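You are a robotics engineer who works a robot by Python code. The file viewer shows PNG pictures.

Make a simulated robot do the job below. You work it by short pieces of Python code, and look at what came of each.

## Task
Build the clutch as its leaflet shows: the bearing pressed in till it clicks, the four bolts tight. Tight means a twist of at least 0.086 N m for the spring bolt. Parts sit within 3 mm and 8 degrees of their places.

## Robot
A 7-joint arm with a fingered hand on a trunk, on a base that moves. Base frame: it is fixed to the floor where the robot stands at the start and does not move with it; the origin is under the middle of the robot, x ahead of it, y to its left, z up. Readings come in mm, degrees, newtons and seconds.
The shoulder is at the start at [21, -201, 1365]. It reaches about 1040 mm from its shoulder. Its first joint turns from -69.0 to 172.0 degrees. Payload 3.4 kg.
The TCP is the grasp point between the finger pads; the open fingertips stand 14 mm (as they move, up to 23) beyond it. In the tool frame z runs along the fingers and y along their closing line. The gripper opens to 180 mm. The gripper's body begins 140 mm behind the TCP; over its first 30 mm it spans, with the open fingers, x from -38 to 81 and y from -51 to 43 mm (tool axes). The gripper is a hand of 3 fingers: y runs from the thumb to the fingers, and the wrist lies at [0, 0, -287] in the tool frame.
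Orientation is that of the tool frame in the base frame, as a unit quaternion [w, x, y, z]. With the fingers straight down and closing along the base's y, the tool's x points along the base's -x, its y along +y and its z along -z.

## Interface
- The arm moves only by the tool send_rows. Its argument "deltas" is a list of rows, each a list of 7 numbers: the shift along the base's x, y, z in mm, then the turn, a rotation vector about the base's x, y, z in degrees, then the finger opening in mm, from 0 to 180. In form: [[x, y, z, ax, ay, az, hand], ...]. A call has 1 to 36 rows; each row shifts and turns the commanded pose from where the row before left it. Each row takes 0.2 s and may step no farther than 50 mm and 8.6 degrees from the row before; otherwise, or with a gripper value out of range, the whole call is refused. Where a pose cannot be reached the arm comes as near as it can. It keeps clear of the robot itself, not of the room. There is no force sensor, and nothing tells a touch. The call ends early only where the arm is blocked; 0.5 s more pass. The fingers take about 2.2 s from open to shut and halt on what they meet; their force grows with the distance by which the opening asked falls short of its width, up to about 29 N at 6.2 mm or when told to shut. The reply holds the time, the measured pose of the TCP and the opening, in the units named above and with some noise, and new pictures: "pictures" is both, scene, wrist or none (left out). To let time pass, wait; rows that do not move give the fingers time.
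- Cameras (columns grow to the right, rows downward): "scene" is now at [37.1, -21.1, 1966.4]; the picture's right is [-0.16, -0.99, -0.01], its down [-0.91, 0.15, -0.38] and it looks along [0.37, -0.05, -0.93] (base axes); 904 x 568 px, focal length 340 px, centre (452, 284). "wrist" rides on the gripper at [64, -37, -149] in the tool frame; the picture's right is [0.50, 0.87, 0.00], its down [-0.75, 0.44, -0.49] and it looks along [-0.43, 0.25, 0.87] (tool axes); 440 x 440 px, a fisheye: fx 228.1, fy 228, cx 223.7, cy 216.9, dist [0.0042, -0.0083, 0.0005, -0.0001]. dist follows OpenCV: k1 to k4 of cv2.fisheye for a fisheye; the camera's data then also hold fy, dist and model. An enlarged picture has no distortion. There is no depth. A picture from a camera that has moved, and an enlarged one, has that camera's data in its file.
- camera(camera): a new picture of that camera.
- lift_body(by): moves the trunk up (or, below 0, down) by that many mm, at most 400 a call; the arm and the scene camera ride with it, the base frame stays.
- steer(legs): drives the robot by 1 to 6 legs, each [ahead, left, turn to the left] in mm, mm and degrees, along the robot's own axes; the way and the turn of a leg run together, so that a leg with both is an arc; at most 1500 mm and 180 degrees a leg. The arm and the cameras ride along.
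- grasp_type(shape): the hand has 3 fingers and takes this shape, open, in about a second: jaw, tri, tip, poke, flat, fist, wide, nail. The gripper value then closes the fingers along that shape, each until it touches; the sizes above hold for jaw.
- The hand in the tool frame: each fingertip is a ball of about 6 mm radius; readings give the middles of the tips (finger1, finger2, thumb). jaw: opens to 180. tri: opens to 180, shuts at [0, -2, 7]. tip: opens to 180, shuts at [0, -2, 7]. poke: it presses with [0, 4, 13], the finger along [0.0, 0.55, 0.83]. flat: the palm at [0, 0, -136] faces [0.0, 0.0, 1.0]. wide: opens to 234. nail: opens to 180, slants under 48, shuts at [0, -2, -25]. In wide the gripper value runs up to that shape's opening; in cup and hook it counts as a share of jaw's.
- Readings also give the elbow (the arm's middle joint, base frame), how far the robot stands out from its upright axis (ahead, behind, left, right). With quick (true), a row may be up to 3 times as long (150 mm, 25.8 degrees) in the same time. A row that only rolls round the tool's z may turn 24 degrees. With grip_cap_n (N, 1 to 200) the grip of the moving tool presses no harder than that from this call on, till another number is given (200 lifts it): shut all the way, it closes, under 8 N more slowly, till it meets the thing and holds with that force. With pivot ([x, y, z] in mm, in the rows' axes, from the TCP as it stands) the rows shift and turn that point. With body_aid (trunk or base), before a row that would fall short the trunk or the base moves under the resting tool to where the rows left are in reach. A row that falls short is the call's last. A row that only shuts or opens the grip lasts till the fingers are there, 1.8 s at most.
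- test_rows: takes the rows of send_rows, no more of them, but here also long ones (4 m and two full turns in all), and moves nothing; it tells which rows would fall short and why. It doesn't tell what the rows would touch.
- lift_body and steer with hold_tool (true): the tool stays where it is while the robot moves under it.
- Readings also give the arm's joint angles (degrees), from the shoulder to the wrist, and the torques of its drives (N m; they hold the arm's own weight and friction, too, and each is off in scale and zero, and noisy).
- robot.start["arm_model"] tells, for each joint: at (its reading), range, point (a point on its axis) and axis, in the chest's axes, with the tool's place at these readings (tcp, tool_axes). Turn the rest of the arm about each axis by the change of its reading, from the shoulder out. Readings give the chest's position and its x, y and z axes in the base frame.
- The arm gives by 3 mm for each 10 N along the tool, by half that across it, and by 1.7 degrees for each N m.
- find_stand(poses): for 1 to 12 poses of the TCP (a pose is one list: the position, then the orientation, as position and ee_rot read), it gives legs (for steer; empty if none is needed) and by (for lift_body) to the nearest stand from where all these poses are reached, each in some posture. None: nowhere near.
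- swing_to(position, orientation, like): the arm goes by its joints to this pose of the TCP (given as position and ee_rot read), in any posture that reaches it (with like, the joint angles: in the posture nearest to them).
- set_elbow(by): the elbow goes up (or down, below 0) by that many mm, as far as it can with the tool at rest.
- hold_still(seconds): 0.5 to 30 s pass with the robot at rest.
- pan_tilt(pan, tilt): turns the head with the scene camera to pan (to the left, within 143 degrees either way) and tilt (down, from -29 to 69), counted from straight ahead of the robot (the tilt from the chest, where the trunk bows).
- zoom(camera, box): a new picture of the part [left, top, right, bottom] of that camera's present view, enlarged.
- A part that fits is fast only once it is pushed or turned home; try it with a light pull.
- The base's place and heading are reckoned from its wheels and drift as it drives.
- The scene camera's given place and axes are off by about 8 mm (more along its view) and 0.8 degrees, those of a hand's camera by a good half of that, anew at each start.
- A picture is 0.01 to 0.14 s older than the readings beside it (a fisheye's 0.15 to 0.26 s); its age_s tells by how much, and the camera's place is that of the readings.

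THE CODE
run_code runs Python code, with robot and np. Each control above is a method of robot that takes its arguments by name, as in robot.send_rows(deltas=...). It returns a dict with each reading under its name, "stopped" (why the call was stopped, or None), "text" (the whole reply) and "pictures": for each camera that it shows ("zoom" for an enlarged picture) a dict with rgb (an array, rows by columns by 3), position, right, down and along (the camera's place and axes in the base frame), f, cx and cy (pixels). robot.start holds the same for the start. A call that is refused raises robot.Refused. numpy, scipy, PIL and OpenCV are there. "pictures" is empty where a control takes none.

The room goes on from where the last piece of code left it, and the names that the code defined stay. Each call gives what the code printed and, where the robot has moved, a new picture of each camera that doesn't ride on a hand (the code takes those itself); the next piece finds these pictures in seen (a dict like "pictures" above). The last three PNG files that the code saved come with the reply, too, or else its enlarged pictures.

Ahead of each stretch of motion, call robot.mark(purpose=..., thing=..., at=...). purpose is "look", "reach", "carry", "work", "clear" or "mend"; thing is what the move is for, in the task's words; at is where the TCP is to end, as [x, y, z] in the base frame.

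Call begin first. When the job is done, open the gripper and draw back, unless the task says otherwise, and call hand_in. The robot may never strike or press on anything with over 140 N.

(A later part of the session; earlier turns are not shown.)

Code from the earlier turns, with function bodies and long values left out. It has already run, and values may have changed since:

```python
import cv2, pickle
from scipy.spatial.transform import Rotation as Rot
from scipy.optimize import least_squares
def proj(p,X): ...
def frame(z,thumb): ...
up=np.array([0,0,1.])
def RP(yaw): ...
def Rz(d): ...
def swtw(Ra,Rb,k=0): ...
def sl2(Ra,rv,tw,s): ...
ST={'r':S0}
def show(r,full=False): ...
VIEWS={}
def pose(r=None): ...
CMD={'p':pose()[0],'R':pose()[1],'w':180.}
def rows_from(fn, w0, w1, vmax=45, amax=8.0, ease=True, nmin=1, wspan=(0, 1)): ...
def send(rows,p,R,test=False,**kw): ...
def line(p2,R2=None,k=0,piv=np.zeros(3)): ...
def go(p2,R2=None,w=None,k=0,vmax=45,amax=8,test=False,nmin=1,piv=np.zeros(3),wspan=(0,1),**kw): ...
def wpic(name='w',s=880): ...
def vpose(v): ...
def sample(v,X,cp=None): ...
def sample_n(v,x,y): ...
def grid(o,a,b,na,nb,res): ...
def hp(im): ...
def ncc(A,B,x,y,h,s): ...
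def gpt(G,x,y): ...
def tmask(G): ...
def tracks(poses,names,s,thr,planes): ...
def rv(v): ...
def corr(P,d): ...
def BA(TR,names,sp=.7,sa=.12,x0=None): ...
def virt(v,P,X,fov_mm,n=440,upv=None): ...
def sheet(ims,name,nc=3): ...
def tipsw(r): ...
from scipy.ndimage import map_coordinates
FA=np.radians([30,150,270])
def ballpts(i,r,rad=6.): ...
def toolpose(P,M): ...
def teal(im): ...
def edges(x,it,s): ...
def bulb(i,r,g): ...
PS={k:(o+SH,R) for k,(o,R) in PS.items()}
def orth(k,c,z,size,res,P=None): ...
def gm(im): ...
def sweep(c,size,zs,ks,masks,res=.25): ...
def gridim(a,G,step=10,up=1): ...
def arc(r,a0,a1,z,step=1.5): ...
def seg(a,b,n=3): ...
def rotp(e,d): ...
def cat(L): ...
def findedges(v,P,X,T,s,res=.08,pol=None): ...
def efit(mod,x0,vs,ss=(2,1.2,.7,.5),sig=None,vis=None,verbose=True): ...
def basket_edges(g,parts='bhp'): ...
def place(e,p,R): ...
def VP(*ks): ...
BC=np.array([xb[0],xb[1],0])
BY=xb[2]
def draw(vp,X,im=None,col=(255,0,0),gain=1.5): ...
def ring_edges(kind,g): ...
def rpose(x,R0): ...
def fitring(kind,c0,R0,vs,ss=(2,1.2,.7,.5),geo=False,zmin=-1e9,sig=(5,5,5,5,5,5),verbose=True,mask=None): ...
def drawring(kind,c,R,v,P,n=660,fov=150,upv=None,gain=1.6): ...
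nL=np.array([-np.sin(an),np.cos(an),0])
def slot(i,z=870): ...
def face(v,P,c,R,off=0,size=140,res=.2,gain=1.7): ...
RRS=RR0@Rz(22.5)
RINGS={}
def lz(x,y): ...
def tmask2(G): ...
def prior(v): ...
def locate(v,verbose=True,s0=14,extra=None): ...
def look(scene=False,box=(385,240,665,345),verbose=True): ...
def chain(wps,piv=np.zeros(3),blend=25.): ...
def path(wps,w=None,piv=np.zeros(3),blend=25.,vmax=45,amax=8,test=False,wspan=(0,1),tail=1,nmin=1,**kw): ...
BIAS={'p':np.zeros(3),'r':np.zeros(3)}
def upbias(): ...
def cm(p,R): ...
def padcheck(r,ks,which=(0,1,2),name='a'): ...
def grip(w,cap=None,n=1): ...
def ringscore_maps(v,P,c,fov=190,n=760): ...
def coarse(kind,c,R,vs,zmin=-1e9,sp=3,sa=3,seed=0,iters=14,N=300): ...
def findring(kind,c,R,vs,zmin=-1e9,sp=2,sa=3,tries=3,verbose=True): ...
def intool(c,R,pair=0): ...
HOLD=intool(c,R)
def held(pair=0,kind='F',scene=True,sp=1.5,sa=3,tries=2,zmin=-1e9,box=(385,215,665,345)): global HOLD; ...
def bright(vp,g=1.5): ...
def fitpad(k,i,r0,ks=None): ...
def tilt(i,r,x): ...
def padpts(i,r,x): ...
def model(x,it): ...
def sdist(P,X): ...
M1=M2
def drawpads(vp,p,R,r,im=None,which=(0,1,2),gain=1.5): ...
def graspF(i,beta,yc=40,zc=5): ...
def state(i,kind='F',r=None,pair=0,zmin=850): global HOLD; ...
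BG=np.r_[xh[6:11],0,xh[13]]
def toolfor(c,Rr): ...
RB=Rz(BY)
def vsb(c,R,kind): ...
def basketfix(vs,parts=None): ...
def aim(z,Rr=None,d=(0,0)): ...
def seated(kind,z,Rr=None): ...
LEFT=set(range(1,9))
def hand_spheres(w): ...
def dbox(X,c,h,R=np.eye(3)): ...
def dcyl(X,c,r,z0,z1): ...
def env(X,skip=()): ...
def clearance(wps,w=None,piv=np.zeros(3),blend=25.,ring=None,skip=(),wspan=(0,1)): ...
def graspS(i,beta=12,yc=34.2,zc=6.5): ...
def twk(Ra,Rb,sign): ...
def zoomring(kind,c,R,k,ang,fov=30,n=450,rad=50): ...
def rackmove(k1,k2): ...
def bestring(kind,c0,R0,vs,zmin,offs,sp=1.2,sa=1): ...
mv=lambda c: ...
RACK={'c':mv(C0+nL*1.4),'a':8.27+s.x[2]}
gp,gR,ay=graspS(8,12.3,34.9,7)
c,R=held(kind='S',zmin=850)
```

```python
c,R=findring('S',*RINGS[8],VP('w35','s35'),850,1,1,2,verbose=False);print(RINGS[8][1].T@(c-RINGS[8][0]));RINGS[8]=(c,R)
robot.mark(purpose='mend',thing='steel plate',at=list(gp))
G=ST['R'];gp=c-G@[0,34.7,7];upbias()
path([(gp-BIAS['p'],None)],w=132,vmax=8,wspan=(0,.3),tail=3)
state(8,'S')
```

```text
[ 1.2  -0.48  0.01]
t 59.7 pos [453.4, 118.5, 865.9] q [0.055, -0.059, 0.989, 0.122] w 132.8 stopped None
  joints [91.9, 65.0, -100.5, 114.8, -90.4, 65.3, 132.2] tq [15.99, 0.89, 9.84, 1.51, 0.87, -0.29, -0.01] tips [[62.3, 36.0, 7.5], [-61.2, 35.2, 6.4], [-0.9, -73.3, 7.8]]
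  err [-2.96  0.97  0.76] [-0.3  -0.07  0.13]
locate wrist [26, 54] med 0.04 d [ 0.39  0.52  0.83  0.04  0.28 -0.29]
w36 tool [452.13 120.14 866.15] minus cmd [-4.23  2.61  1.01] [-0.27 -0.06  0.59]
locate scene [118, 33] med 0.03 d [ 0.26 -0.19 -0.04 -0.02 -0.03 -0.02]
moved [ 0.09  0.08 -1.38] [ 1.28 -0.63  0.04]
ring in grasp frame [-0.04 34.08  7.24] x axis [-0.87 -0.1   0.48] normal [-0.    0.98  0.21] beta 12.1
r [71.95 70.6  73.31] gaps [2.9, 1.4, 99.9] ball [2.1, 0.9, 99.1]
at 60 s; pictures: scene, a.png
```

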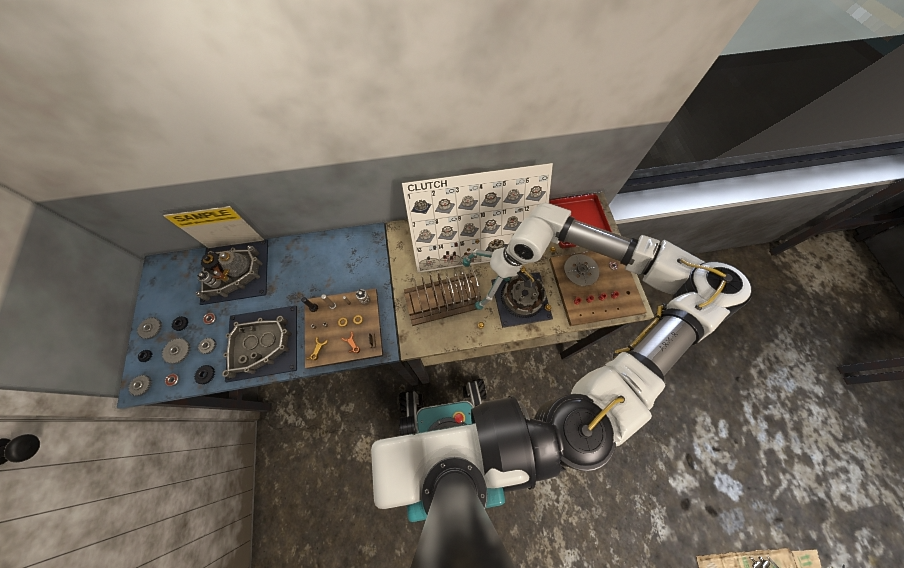

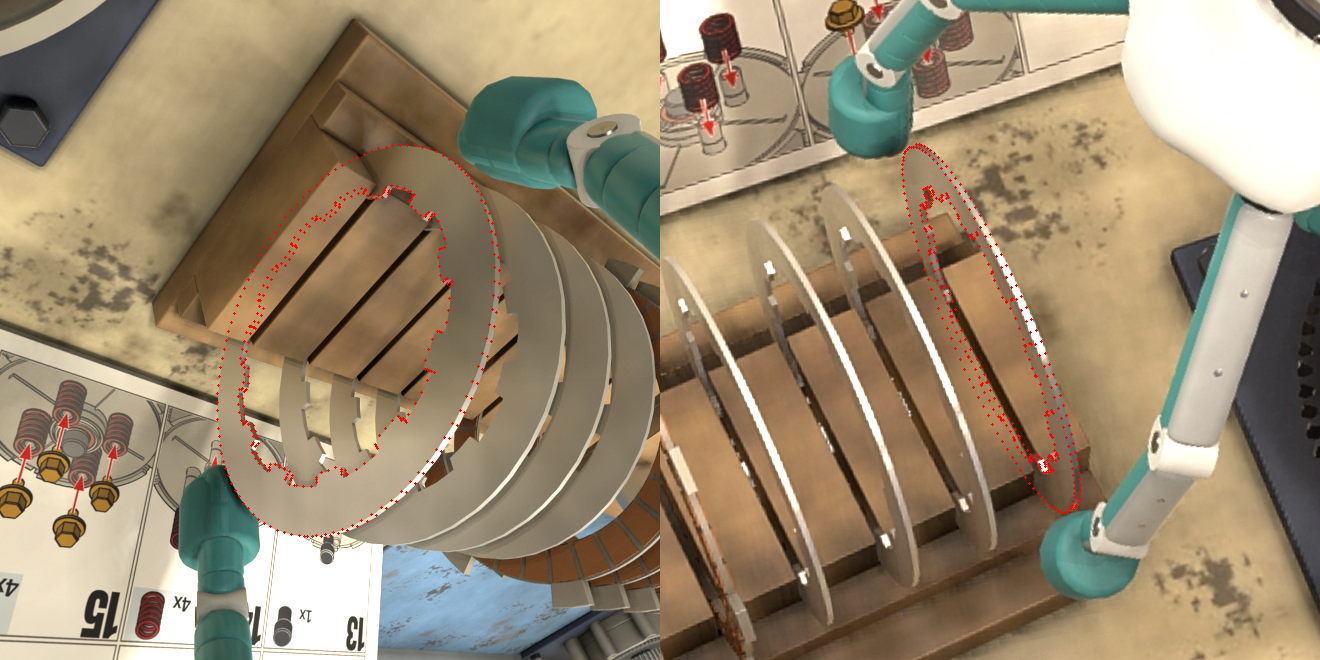

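```python
RINGS[8]=(ST['p']+ST['R']@HOLD[0],ST['R']@HOLD[1])
send([[0,0,0,0,0,0,w] for w in(128.5,125,122,119)],CMD['p'],CMD['R'],grip_cap_n=8)
state(8,'S')
r=robot.hold_still(seconds=1.0);show(r)
state(8,'S')
```

```text
t 61.4 pos [453.9, 117.7, 867.3] q [0.056, -0.06, 0.989, 0.123] w 119.5 stopped None
  joints [91.9, 65.0, -100.5, 114.8, -90.4, 65.3, 132.0] tq [16.34, -1.03, 9.87, 2.3, 1.68, -0.48, 0.01] tips [[56.3, 30.5, 7.1], [-57.7, 34.4, 6.4], [0.3, -65.7, 7.9]]
  err [-2.46  0.17  2.16] [-0.18 -0.19  0.23]
locate wrist [27, 54] med 0.05 d [ 1.   -1.01  0.51  0.1   0.27 -0.23]
w37 tool [452.42 119.32 865.95] minus cmd [-3.94  1.79  0.81] [-0.3  -0.1   0.65]
locate scene [118, 33] med 0.03 d [ 0.24 -0.31  0.04 -0.02 -0.03 -0.02]
moved [-0.64  0.08  2.35] [-3.11  1.32  2.29]
ring in grasp frame [ 0.67 37.31  7.46] x axis [-0.85 -0.14  0.51] normal [0.01 0.96 0.27] beta 15.4
r [64.03 67.18 65.7 ] gaps [-4.5, -1.0, 94.7] ball [-1.9, -0.5, 93.0]
t 62.4 pos [453.6, 117.6, 867.4] q [0.055, -0.062, 0.989, 0.123] w 119.2 stopped None
  joints [91.9, 65.0, -100.5, 114.8, -90.3, 65.4, 131.9] tq [16.16, -0.94, 10.08, 2.28, 1.71, -0.71, 0.05] tips [[58.1, 32.4, 7.5], [-57.3, 33.3, 6.6], [0.3, -65.7, 7.9]]
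locate wrist [27, 55] med 0.05 d [ 0.93 -0.82  0.65  0.07  0.25 -0.25]
w38 tool [452.42 119.21 865.96] minus cmd [-3.94  1.68  0.82] [-0.32 -0.12  0.78]
locate scene [116, 33] med 0.03 d [ 0.19 -0.17  0.05 -0.02 -0.03 -0.02]
moved [-1.33  0.37  2.98] [-3.04  1.53  2.32]
ring in grasp frame [ 1.32 38.06  7.53] x axis [-0.85 -0.14  0.51] normal [0.   0.96 0.27] beta 15.4
r [66.52 66.27 65.7 ] gaps [-3.2, -1.0, 95.4] ball [-1.6, -0.1, 93.7]
at 62 s; pictures: scene, a.png
```

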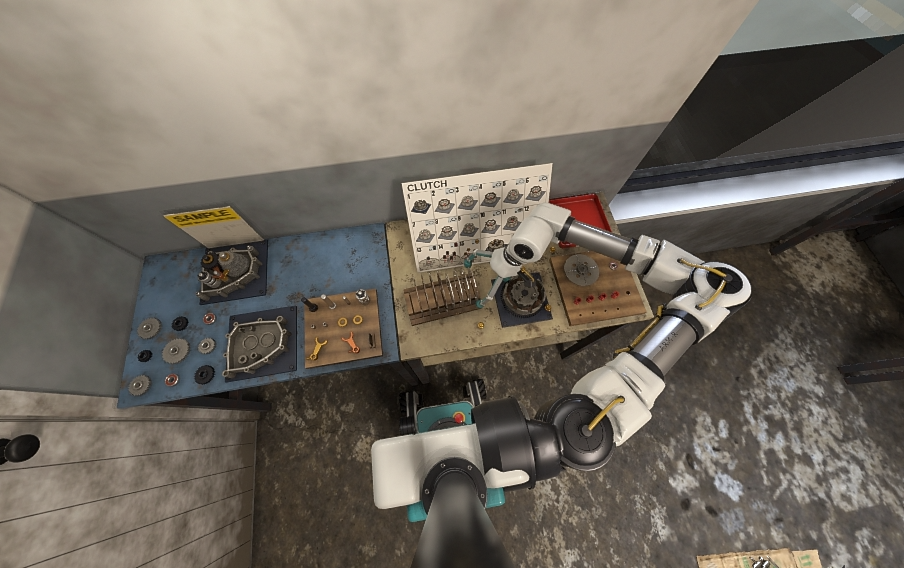

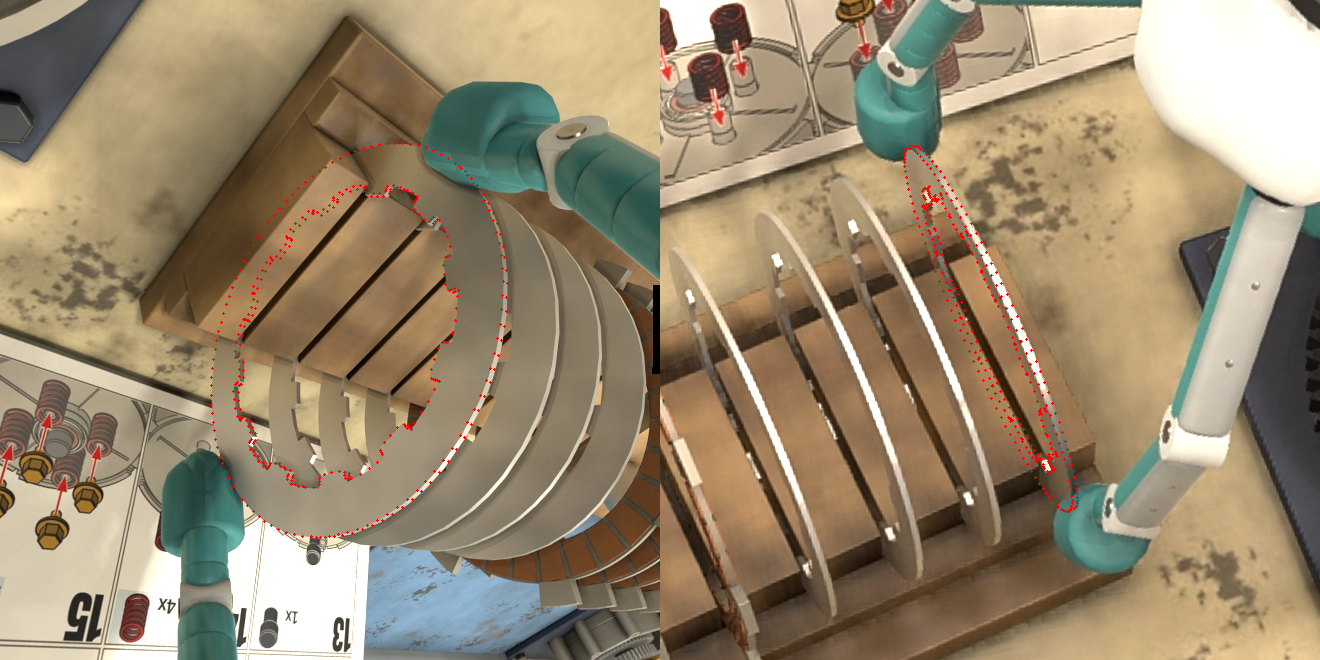

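```python
def graspP(c,Rr,side,Rp=49.5,yc=-2.5):
    ay=Rr[:,1];G=frame(ay,side*Rr[:,2]);return c-ay*Rp-G@[0,yc,7],G,ay
upbias();BIAS['p']=np.array([-4.2,2.6,.8]);BIAS['r']=np.array([-.2,0,.55])
c8=RINGS[8][0]+nL*1.3;Rr=Rz(RACK['a']-8.27-.3)@RRS@Rz(-30)
gp,gR,ay=graspP(c8,Rr,-1)
robot.mark(purpose='mend',thing='steel plate',at=list(gp))
grip(136,200)
p_0=CMD['p'].copy()
wps=[(p_0-ay*62,None),cm(gp-ay*30,gR)]
fn=chain(wps,blend=12);rows,p,R=rows_from(fn,136,136,vmax=25)
print(len(rows));n=len(rows)
for j,rw in enumerate(rows): rw[6]=136 if j<3 else max(136-(j-2)*18,20)
while rows[-1][6]>20: rows.append([0,0,0,0,0,0,max(rows[-1][6]-18,20)])
rows+=[[0,0,0,0,0,0,20]]*2
print(np.array(rows))
send(rows,p,R)
look(True);upbias();wpic('w')
c,R=findring('S',c8,Rr,VP(ST['k'],ST['ks']),850,2,2,3);print(c-c8)
sheet([drawring('S',c,R,*VP(ST['k'])[0],fov=180),bright(virt(*VP(ST['ks'])[0],ST['p']-ST['R'][:,2]*40,220,660,up))],'a',2)
```

```text
t 63.2 pos [453.5, 120.0, 864.9] q [0.056, -0.06, 0.989, 0.123] w 137.4 stopped None
  joints [91.8, 64.9, -100.6, 114.8, -90.5, 65.2, 132.2] tq [15.89, 0.69, 9.71, 1.14, 0.84, -0.35, -0.03] tips [[65.9, 38.8, 6.8], [-63.9, 37.0, 6.7], [0.1, -74.1, 7.9]]
  err [-2.86  2.47 -0.24] [-0.18 -0.19  0.23]
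6
[[ -1.38  -0.16  10.56  -0.    -0.     0.   136.  ]
 [ -2.76  -0.33  21.13  -0.    -0.     0.   136.  ]
 [ -2.78  -0.13  21.12  -0.07  -0.01  -0.01 136.  ]
 [ -3.5   11.5   16.61  -4.15  -0.6   -0.42 118.  ]
 [ -3.52  17.44  11.73  -6.22  -0.88  -0.63 100.  ]
 [ -1.76   8.72   5.86  -3.11  -0.43  -0.31  82.  ]
 [  0.     0.     0.     0.     0.     0.    64.  ]
 [  0.     0.     0.     0.     0.     0.    46.  ]
 [  0.     0.     0.     0.     0.     0.    28.  ]
 [  0.     0.     0.     0.     0.     0.    20.  ]
 [  0.     0.     0.     0.     0.     0.    20.  ]
 [  0.     0.     0.     0.     0.     0.    20.  ]]
t 68.0 pos [437.7, 157.6, 953.7] q [0.067, -0.057, 0.996, 0.007] w 19.7 stopped None
  joints [105.3, 51.8, -98.8, 120.4, -90.0, 83.1, 152.2] tq [18.26, -1.21, 9.51, -0.19, 0.77, -0.12, -0.05] tips [[13.9, 8.0, 7.2], [-13.3, 8.0, 6.1], [0.4, -17.0, 7.7]]
  err [-2.95  3.02  1.55] [ 0.18 -0.18  0.35]
locate wrist [56, 80] med 0.04 d [ 1.55  0.77 -0.44  0.07  0.29 -0.42]
w39 tool [435.41 157.95 952.89] minus cmd [-5.24  3.38  0.74] [ 0.17 -0.02  0.69]
locate scene [114, 32] med 0.02 d [-0.16 -0.21 -0.   -0.02 -0.01 -0.02]
scores [0.38, 0.38, 0.38]
fit [444.19 157.71 867.47  -0.14   0.03   0.44] [(162, 0.05), (102, 0.12)] of 528
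[-3.76  1.69  0.28]
at 68 s; pictures: scene, w.png, a.png
```

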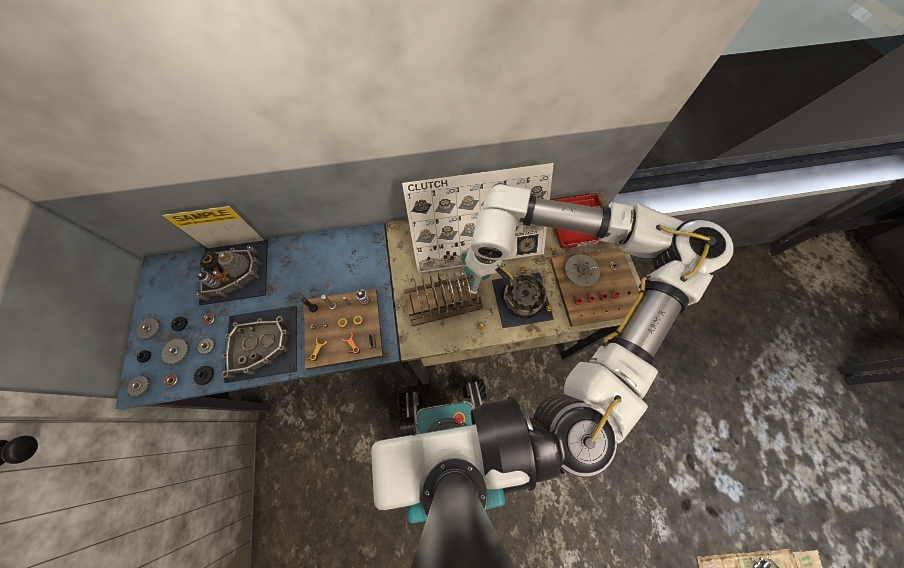

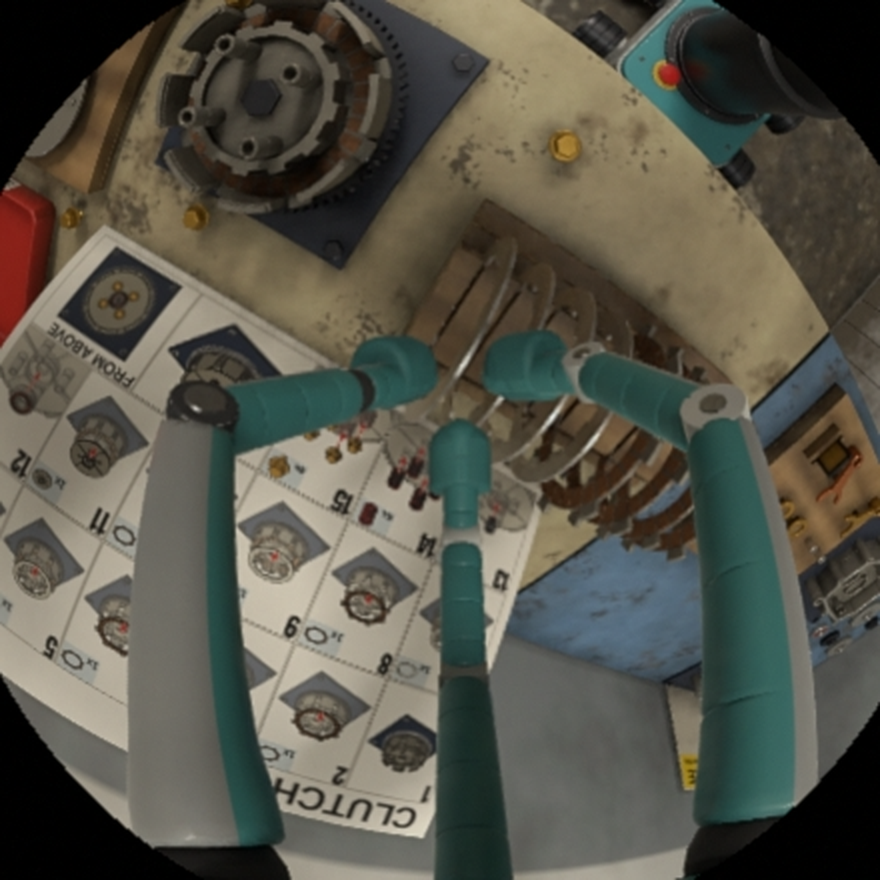

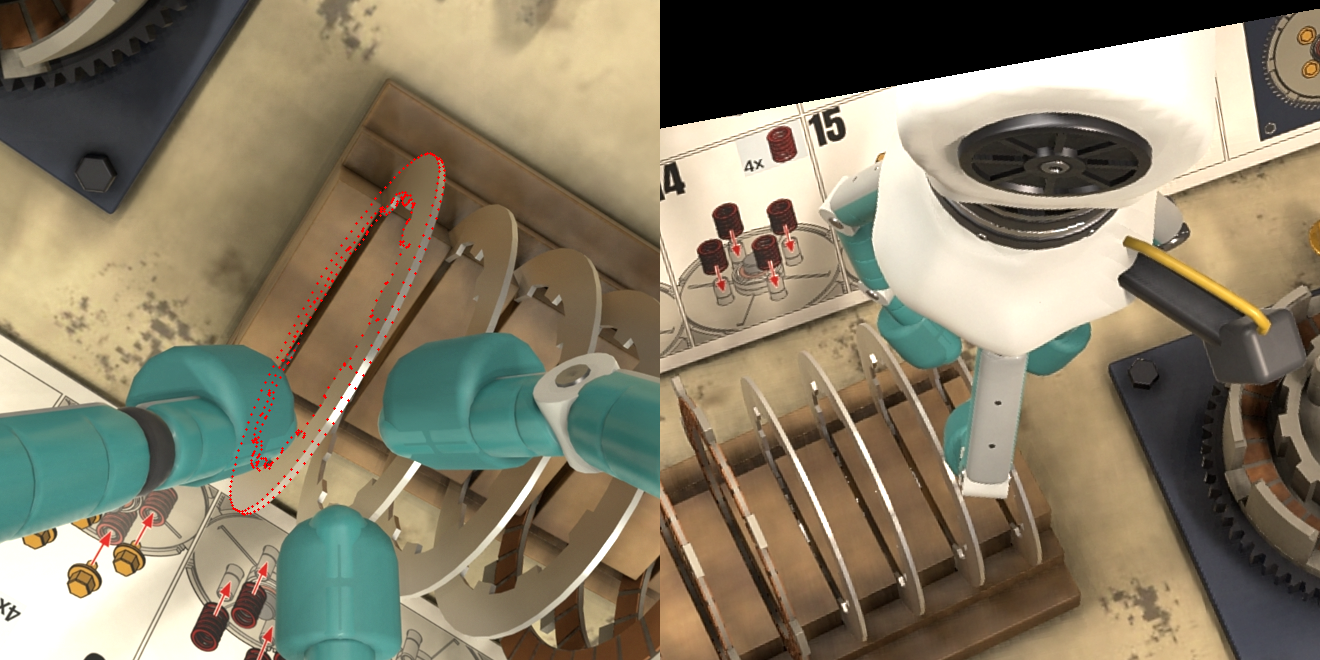

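```python
RINGS[8]=(c,R)
wp=robot.camera(camera='wrist')['pictures']['wrist']
def toolray(u,v):
    x=cv2.fisheye.undistortPoints(np.array([[[u,v]]],float),np.array([[wp['f'],0,wp['cx']],[0,wp['fy'],wp['cy']],[0,0,1]]),np.array(wp['dist']))[0,0]
    return M1[0],M1[1]@np.r_[x,1]
def onfinger(i,u,v,lat):
    e=np.array([np.cos(FA[i]),np.sin(FA[i]),0]);l=np.array([-e[1],e[0],0]);o,d=toolray(u/2-.25,v/2-.25);s=np.sign(o@l)*lat;X=o+d*(s-o@l)/(d@l);return round(float(X@e),1),round(float(X[2]),1)
print('f1 mid',onfinger(0,713,403,9),'dist',onfinger(0,580,358,7.5),'thumb mid',onfinger(2,200,403,9),'dist',onfinger(2,362,385,0))
print('open: f1 mid',onfinger(0,815,385,9),'dist',onfinger(0,744,290,7.5))
def fitpad(k,i,r0,ks=None,t0=-4.):
    p,R=toolpose(PS[k],M1);its=[]
    for kk in [k]+([ks] if ks else []):
        g=BG.copy();g[5]=t0;vp=virt(VIEWS[kk],PS[kk],p+R@bulb(i,r0,g).mean(0),55,330);its.append((vp,teal(vp['rgb'])))
    def Qs(x,vp):
        g=BG.copy();g[5]=x[1];return proj(vp,p+(np.vstack([bulb(i,x[0],g),ballpts(i,x[0],6.3)])+[0,0,x[2]])@R.T)
    x=np.array([r0,t0,0])
    for s in(24,14,8):
        E=[]
        for vp,T in its:
            Q=Qs(x,vp);e=[]
            for a in np.linspace(0,2*np.pi,61)[:-1]:
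                n=np.array([np.cos(a),np.sin(a)]);j=(Q@n).argmax();d=np.arange(-s,s+1.);L=Q[j]+d[:,None]*n
                pr=map_coordinates(T,[L[:,1],L[:,0]],order=1);gr=-np.gradient(pr);m=gr.argmax()
                if 3<m<len(d)-5 and pr[m+4]<.08 and pr[m-3]>.25 and gr[m]>.05: e.append((n,L[m]))
            E.append((np.array([a for a,b in e]).reshape(-1,2),np.array([b for a,b in e]).reshape(-1,2)))
        x=least_squares(lambda x:np.r_[np.concatenate([((Qs(x,vp)@N.T).max(0)-(N*L).sum(1))/6 for (vp,T),(N,L) in zip(its,E)]),x[2]*.5],x,loss='cauchy',f_scale=.3).x
    return x
print([fitpad('w39',i,16,None,-35) for i in range(3)])
# basket details: wall radius, step height, slot width
def wall_edges(x):
    L=[]
    for k in range(8):
        L+=[arc(x[0],45*k+9,45*k+36,x[1],2)]
        L+=[rotp(seg((np.sqrt(57.2**2-x[2]**2),s*x[2]*57.2/60,x[1]),(np.sqrt(60.3**2-x[2]**2),s*x[2],x[1]),3),45*k) for s in(-1,1)]
    return place(cat(L),BC,Rz(BY))
efit(wall_edges,[55.6,865.3,7.2],VP('w2','w3','w1','w19'),ss=(.7,.5,.4))
vp=virt(*VP('w23')[0],BC+[0,-58,862],45,900,up);bright(vp,1.3).save('a.png')
```

```text
f1 mid (57.1, -71.5) dist (41.1, -24.1) thumb mid (60.8, -74.6) dist (34.1, -19.7)
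open: f1 mid (75.0, -81.6) dist (91.7, -32.6)
[array([ 15.86, -45.07,  -0.2 ]), array([ 15.53, -38.9 ,  -0.04]), array([ 16.32, -29.92,  -0.72])]
fit [ 56.   864.64   7.44] [(129, 0.06), (139, 0.04), (147, 0.07), (127, 0.12)] of 152
at 68 s; pictures: a.png
```

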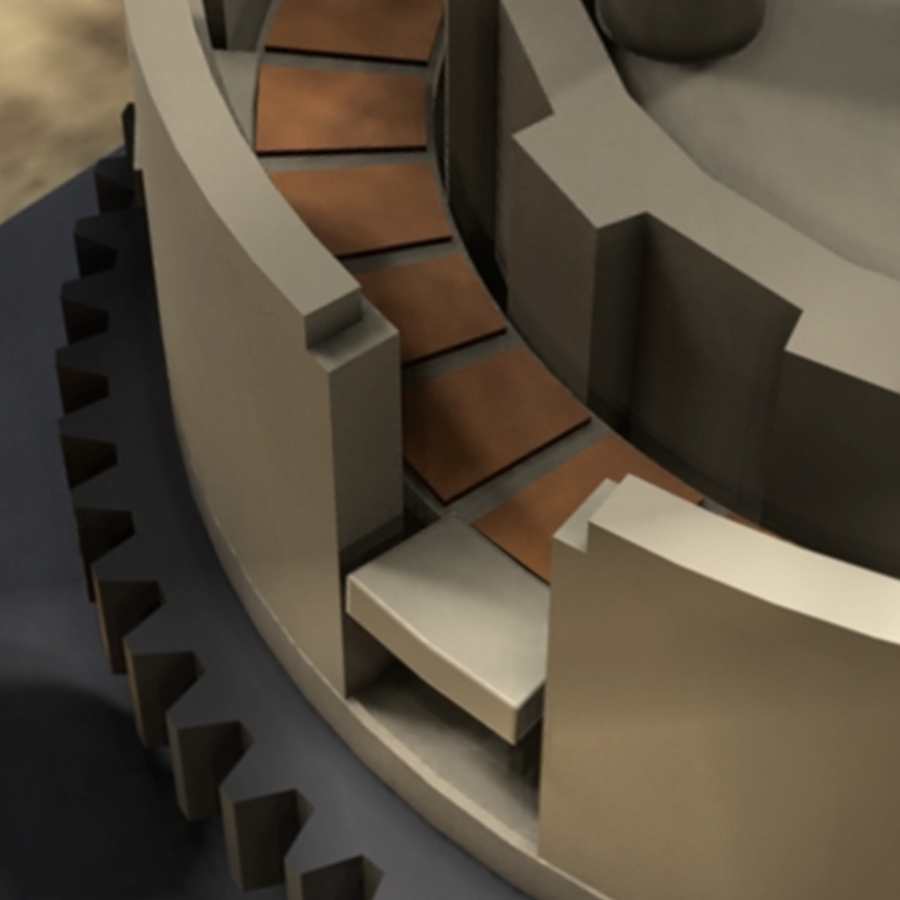

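```python
gp,gR,ay=graspP(*RINGS[8],-1)
path([cm(gp,gR)],vmax=12)
look(True);upbias()
X=ST['R'].T@(RINGS[8][0]-ay*49.5-ST['p']);print('pinch point in tool',X)
assert abs(X[0])<1.2 and abs(X[1]+2.5)<1.5 and abs(X[2]-7)<1.3
grip(0,22)
state(8,'S')
```

```text
t 69.2 pos [439.4, 157.8, 923.8] q [0.068, -0.052, 0.996, -0.011] w 19.6 stopped None
  joints [102.9, 49.5, -100.5, 120.2, -94.1, 82.6, 155.2] tq [18.33, -1.55, 9.2, 0.48, 0.67, -0.19, 0.01] tips [[13.9, 8.0, 7.2], [-13.3, 8.0, 6.1], [0.4, -17.0, 7.7]]
  err [-2.22  0.3   1.14] [ 0.05 -0.21  0.33]
locate wrist [42, 67] med 0.05 d [ 0.6   1.09 -1.92  0.01  0.28 -0.2 ]
w40 tool [437.47 159.3  925.46] minus cmd [-4.15  1.8   2.8 ] [ 0.05 -0.18  0.62]
locate scene [111, 33] med 0.02 d [-0.19 -0.2  -0.   -0.02 -0.01 -0.02]
pinch point in tool [ 1.19 -0.74  8.88]
Traceback (most recent call last):
  File "code73", line 5, in <module>
    assert abs(X[0])<1.2 and abs(X[1]+2.5)<1.5 and abs(X[2]-7)<1.3
           ^^^^^^^^^^^^^^^^^^^^^^^^^^^^^^^^^^^^^^^^^^^^^^^^^^^^^^^
AssertionError
at 69 s; pictures: scene, 1144_zoom.png, 1145_zoom.png, 1146_zoom.png
```

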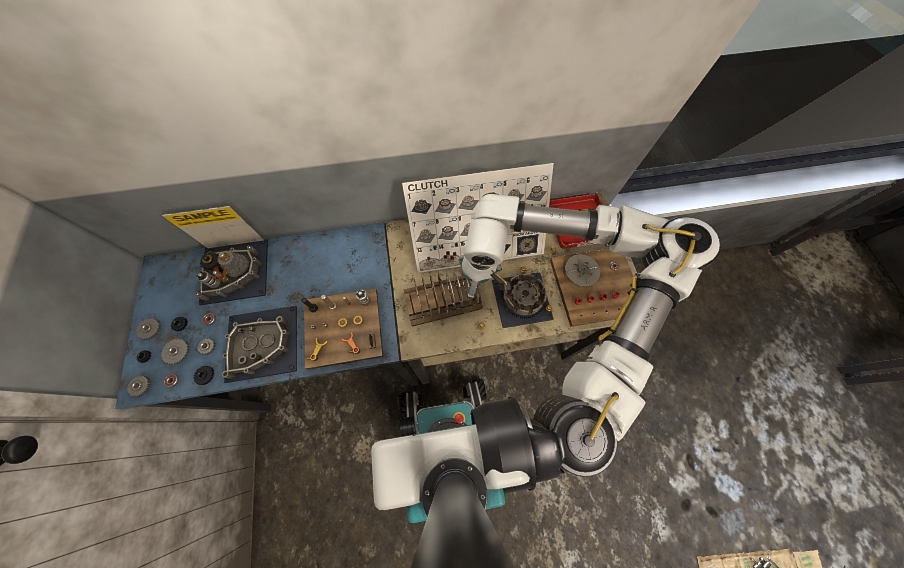

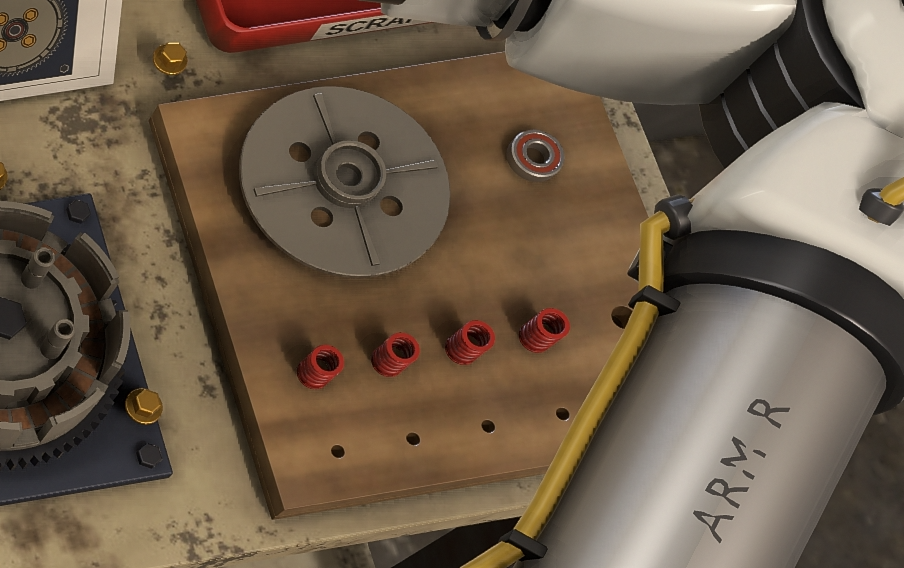

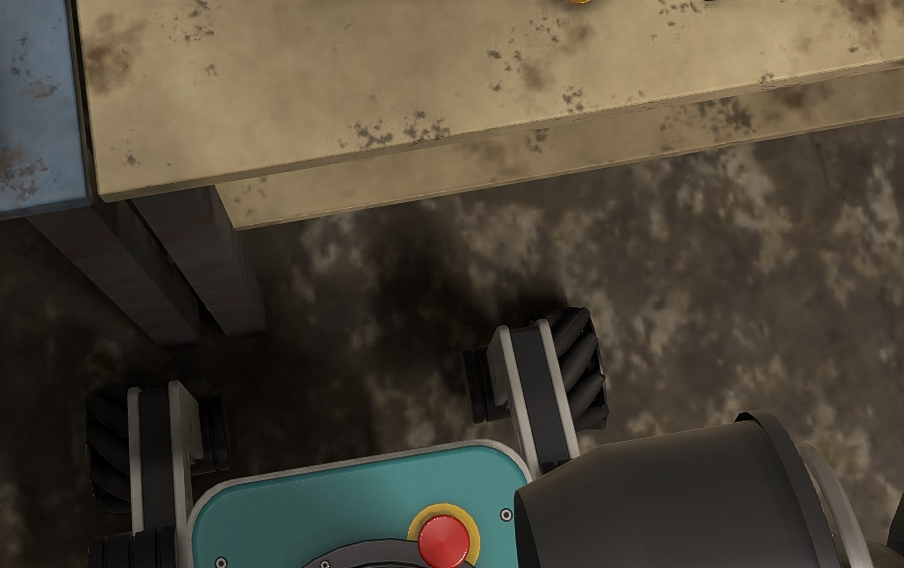

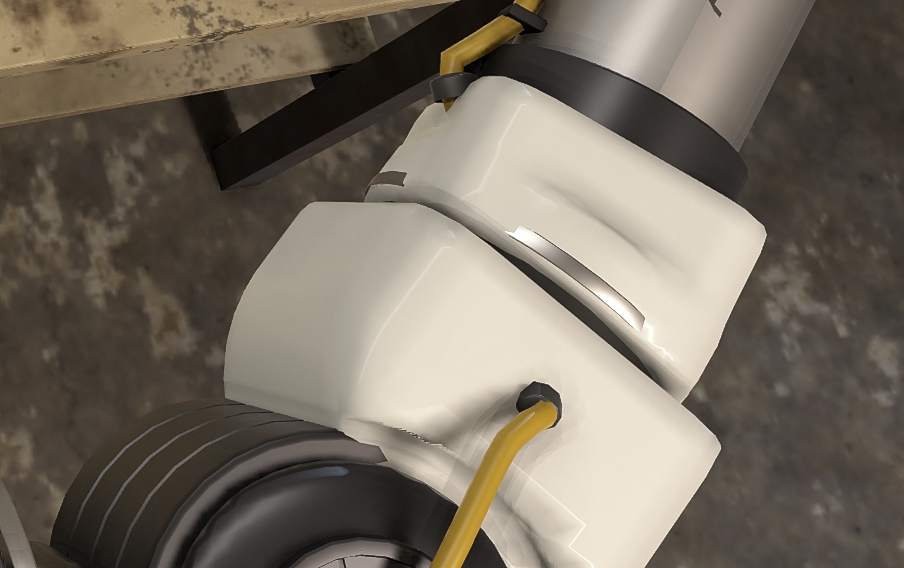

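```python
path([(gp-BIAS['p']+ay*.3,None)],vmax=6,tail=1)
grip(0,22)
state(8,'S')
```

```text
t 70.0 pos [437.9, 159.1, 920.4] q [0.068, -0.052, 0.996, -0.011] w 19.6 stopped None
  joints [102.6, 49.3, -100.6, 120.3, -94.5, 82.4, 155.6] tq [18.25, -1.57, 9.14, 0.53, 0.64, -0.2, -0.02] tips [[13.9, 8.0, 7.2], [-13.3, 8.0, 6.1], [0.4, -17.0, 7.7]]
  err [-2.67  0.03  0.1 ] [ 0.05 -0.21  0.33]
t 71.5 pos [437.6, 158.9, 920.2] q [0.068, -0.052, 0.996, -0.011] w 2.5 stopped None
  joints [102.6, 49.3, -100.6, 120.4, -94.6, 82.4, 155.6] tq [18.78, -0.91, 10.03, 0.54, 0.9, -0.4, -0.04] tips [[1.9, 2.0, 6.2], [-2.1, 1.5, 5.9], [-0.3, -6.2, 6.6]]
  err [-2.97 -0.17 -0.1 ] [ 0.05 -0.21  0.33]
locate wrist [44, 66] med 0.05 d [ 1.98  1.08  0.07  0.02  0.19 -0.28]
w41 tool [436.18 161.05 920.61] minus cmd [-4.39  1.99  0.31] [-0.   -0.22  0.63]
locate scene [109, 33] med 0.02 d [-0.29 -0.11  0.05 -0.02 -0.   -0.02]
moved [-0.51 -0.25  0.14] [-0.23 -0.02  1.1 ]
ring in grasp frame [ 0.14 -2.45 53.53] x axis [-1.    0.    0.02] normal [0. 1. 0.] beta 0.0
r [2.76 2.58 6.21] gaps [-5.6, -4.9, 1.9] ball [-0.2, 0.5, 0.7]
at 71 s; pictures: scene, a.png
```

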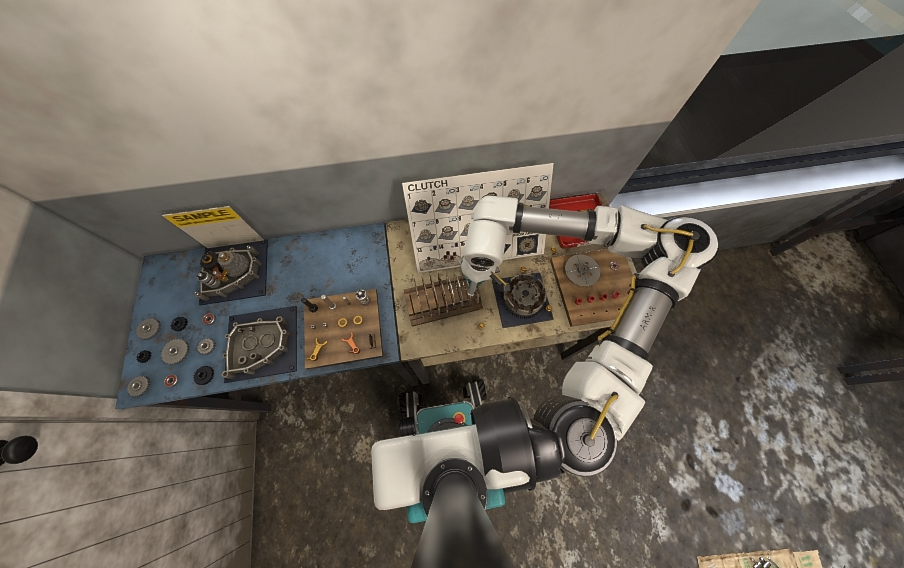

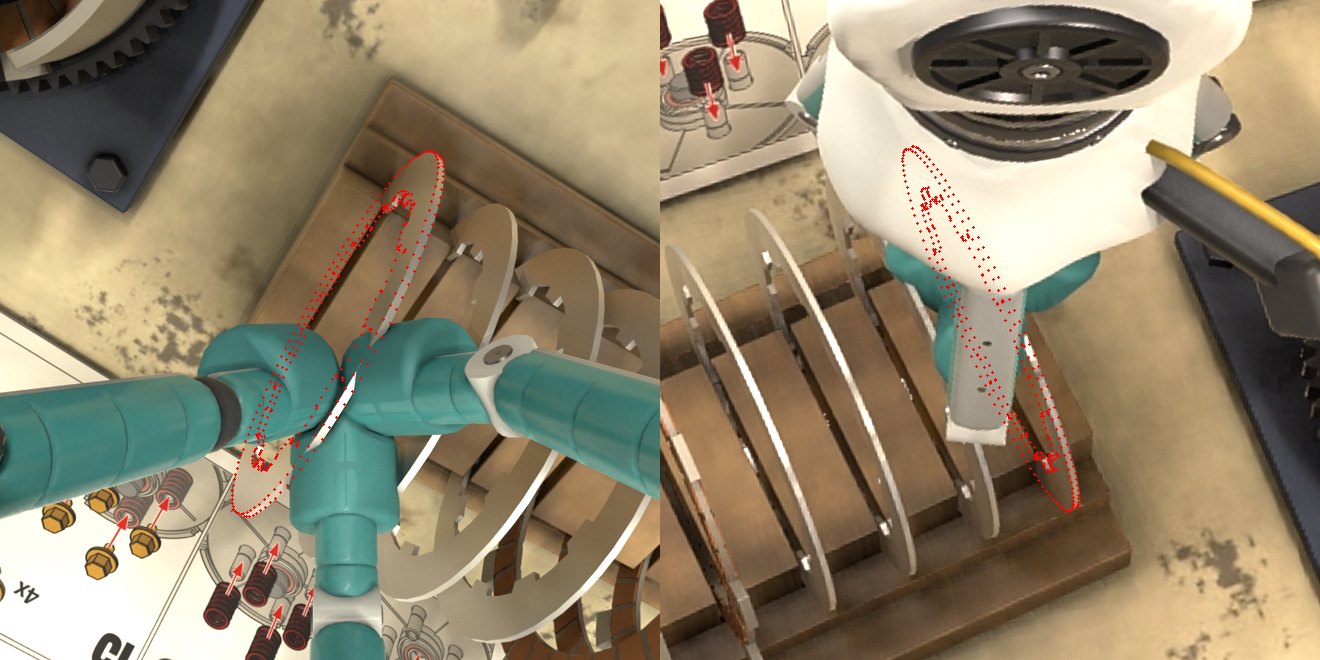

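```python
def Rx(d): return Rot.from_euler('x',d,degrees=True).as_matrix()
def tiltR(th): 
    D=np.eye(3) if HOLD[1][1,2]<0 else np.diag([-1.,1,-1])
    return RB@Rx(-th)@D
LEFT.discard(8)
robot.mark(purpose='carry',thing='steel plate',at=[400,-45,890])
p_0=CMD['p'].copy();R_0=CMD['R']
Rv=frame([0,.25,-1],[0,1,0]);k=twk(R_0,Rv,-1);print(swtw(R_0,Rv,k)[1])
wps=[(p_0+[0,0,50],None),(p_0+[-5,-35,95],sl2(R_0,*swtw(R_0,Rv,k),.08)),(np.array([410,25,1025]),Rv,0)]
r_,tw=swtw(wps[1][1],Rv);print(tw)
if tw>0: wps[2]=(wps[2][0],Rv,-1)
clearance(wps,ring=(*HOLD,54.1),blend=20,skip=('rack','rackbase'))
path(wps,blend=20,vmax=25,test=True)
```

```text
-173.4065478977538
-159.5340240659335
clearance [((-1.7, 0.0, 12), 'plate7'), ((14.3, 0.0, 47), 'table'), ((21.1, 0.0, 1), 'plate6')]
27 every row is in reach
fingertips at the last pose, as now bent (base frame): [[410.0, 26.0, 1019.0], [406.0, 26.0, 1019.0], [408.0, 33.0, 1021.0]]
at 71 s; pictures: scene
```

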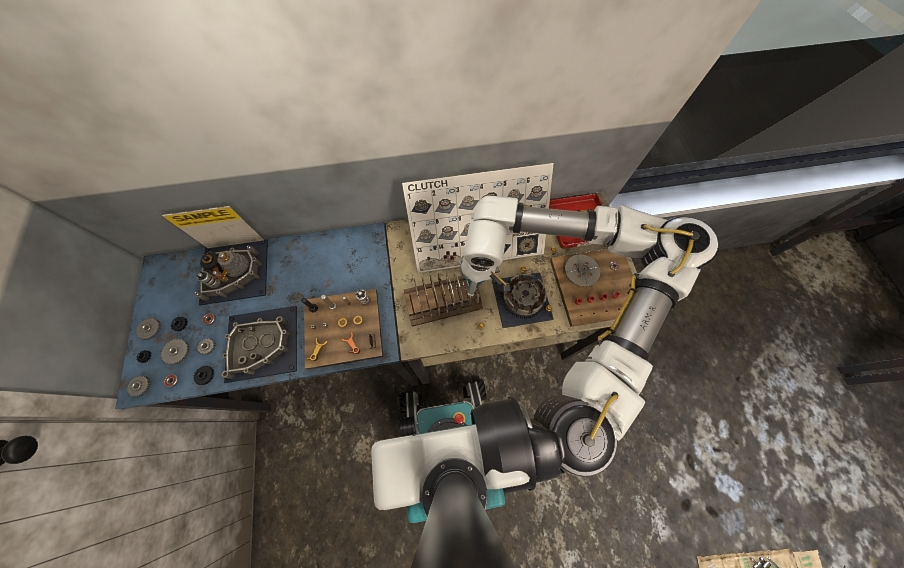

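```python
def hand_spheres(w):
    r=w/2+6;S=[]
    for i in range(3):
        u=np.array([np.cos(FA[i]),np.sin(FA[i]),0]);T=np.radians(np.interp(r,[6,16,65,76,96],[42,40,22,13,-3] if i<2 else [34,32,10,3,-10]))
        t=u*r+[0,0,7];a=t+u*39*np.sin(T)-[0,0,39*np.cos(T)];kn=u*np.interp(r,[6,16,70,96],[54,59,82,78])+[0,0,-74];b=u*35+[0,0,-140]
        for s in np.linspace(0,1,6): S.append([*(t+(a-t)*s),6.5])
        for s in np.linspace(0,1,4): S.append([*(a+(kn-a)*s),9]);S.append([*(kn+(b-kn)*s),10])
    S+=[[0,0,-160,50],[0,0,-200,45],[0,0,-245,48],[0,0,-287,62],[62,-37,-152,24]]
    return np.array(S,float)
clearance(wps,ring=(*HOLD,54.1),blend=20,skip=('rackbase',))
path(wps,blend=20,vmax=25)
c,R=held(kind='S',sa=4,tries=3)
```

```text
clearance [((-18.0, 0.02, 57), 'rack'), ((4.1, 0.0, 1), 'plate7'), ((14.3, 0.0, 56), 'table')]
t 77.3 pos [406.9, 26.1, 1026.7] q [-0.123, 0.992, -0.002, -0.002] w 2.3 stopped None
  joints [99.1, 77.7, -84.4, 114.0, -73.1, 91.5, -51.6] tq [12.8, -1.23, 10.14, -0.08, 0.96, -0.18, -0.08] tips [[1.9, 2.0, 6.2], [-1.3, 2.8, 6.0], [-0.3, -6.2, 6.6]]
  err [-3.1  1.1  1.7] [ 0.1   0.26 -0.23]
locate wrist [76, 30] med 0.04 d [-0.06 -1.19 -0.4  -0.01 -0.12  0.14]
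w42 tool [ 407.23   27.44 1026.3 ] minus cmd [-2.77  2.44  1.3 ] [ 0.16  0.28 -0.35]
locate scene [115, 125] med 0.03 d [ 0.07 -0.08  0.08 -0.01 -0.02 -0.02]
scores [0.43, 0.43, 0.43]
fit [406.69  42.08 976.11  -0.13  -0.15  -0.14] [(211, 0.13), (272, 0.09)] of 528
ring in grasp frame [-0.38 -1.88 52.24] x axis [-1.    0.01  0.02] normal [0.01 1.   0.01] beta 0.3
at 77 s; pictures: scene, a.png
```

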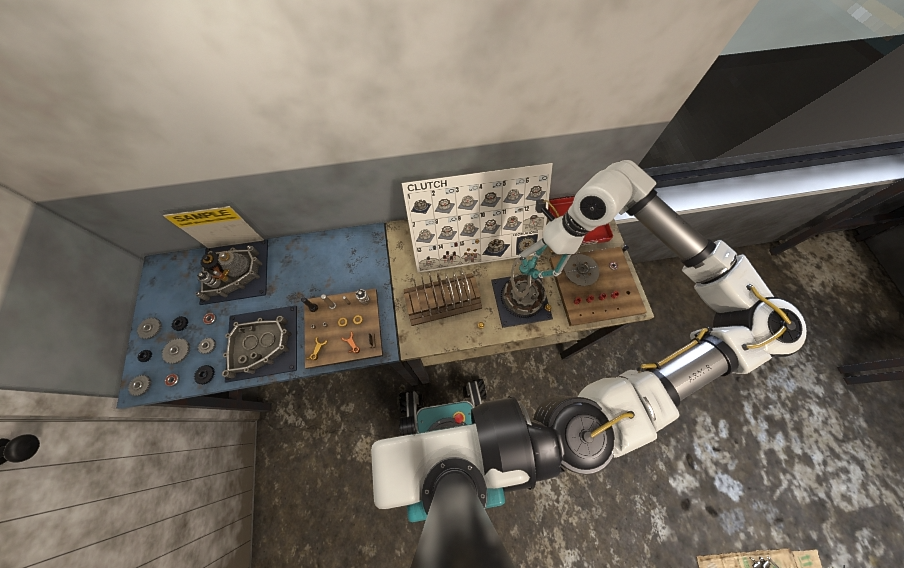

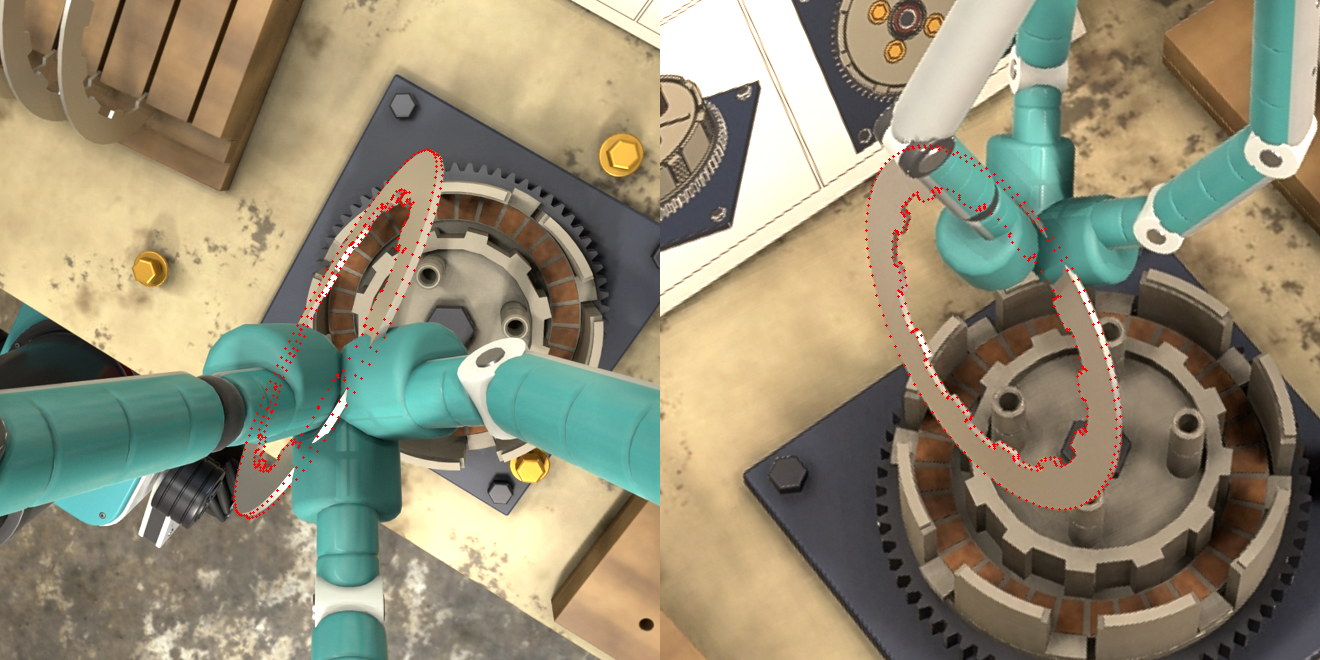

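```python
BIAS['p']=np.array([-3.3,2.2,.7]);BIAS['r']=np.array([.15,.1,.2])
p2,R2=cm(*toolfor(BC+[0,1,912],tiltR(13)))
wps=[(p2+[0,0,12],R2),(p2,R2)]
clearance(wps,ring=(*HOLD,54.1),piv=HOLD[0],blend=10)
path(wps,piv=HOLD[0],blend=10,vmax=25,amax=6,tail=2)
c,R=held(kind='S',sp=3,sa=5,tries=4)
def vsb(c,R,kind):
    n=R[:,2]*np.sign(R[2,2]);ax=np.cross(n,up);Q=RB.T@Rot.from_rotvec(ax/max(np.linalg.norm(ax),1e-9)*np.arccos(n[2])).as_matrix()@R
    per=45 if kind=='F' else 30;a=np.degrees(np.arctan2(Q[1,0],Q[0,0]));n=RB.T@n
    print('vs basket',RB.T@(c-BC),'yaw',round((a+per/2)%per-per/2,2),'tilt x,y',np.degrees(np.arcsin([-n[1],n[0]])))
vsb(c,R,'S')
```

```text
clearance [((23.9, 1.0, 55), 'posts')]
t 80.3 pos [404.4, -44.8, 923.2] q [-0.621, 0.784, 0.007, -0.015] w 3.1 stopped None
  joints [74.6, 83.5, -113.2, 81.2, -8.7, 85.1, -130.8] tq [11.06, 7.0, 8.38, 0.19, 0.93, 0.45, -0.06] tips [[1.9, 2.5, 5.6], [-1.3, 2.8, 6.0], [-0.3, -6.2, 6.6]]
  err [-1.58  1.38  1.66] [ 0.23  0.03 -0.12]
locate wrist [38, 28] med 0.04 d [ 0.18 -2.29  0.35 -0.35 -0.22 -0.17]
w43 tool [403.81 -44.82 922.96] minus cmd [-2.17  1.36  1.41] [ 0.37 -0.08  0.35]
locate scene [106, 129] med 0.03 d [ 0.1  -0.05  0.07 -0.01 -0.02 -0.02]
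scores [0.62, 0.62, 0.63, 0.62]
fit [401.19   6.69 912.12  -0.04   0.    -0.04] [(254, 0.05), (344, 0.18)] of 528
ring in grasp frame [-0.54 -1.11 52.68] x axis [-1.    0.01  0.02] normal [ 0.01  1.   -0.01] beta 0.8
vs basket [  0.87  -0.01 912.12] yaw 0.0 tilt x,y [-13.85  -0.15]
at 80 s; pictures: scene, a.png
```

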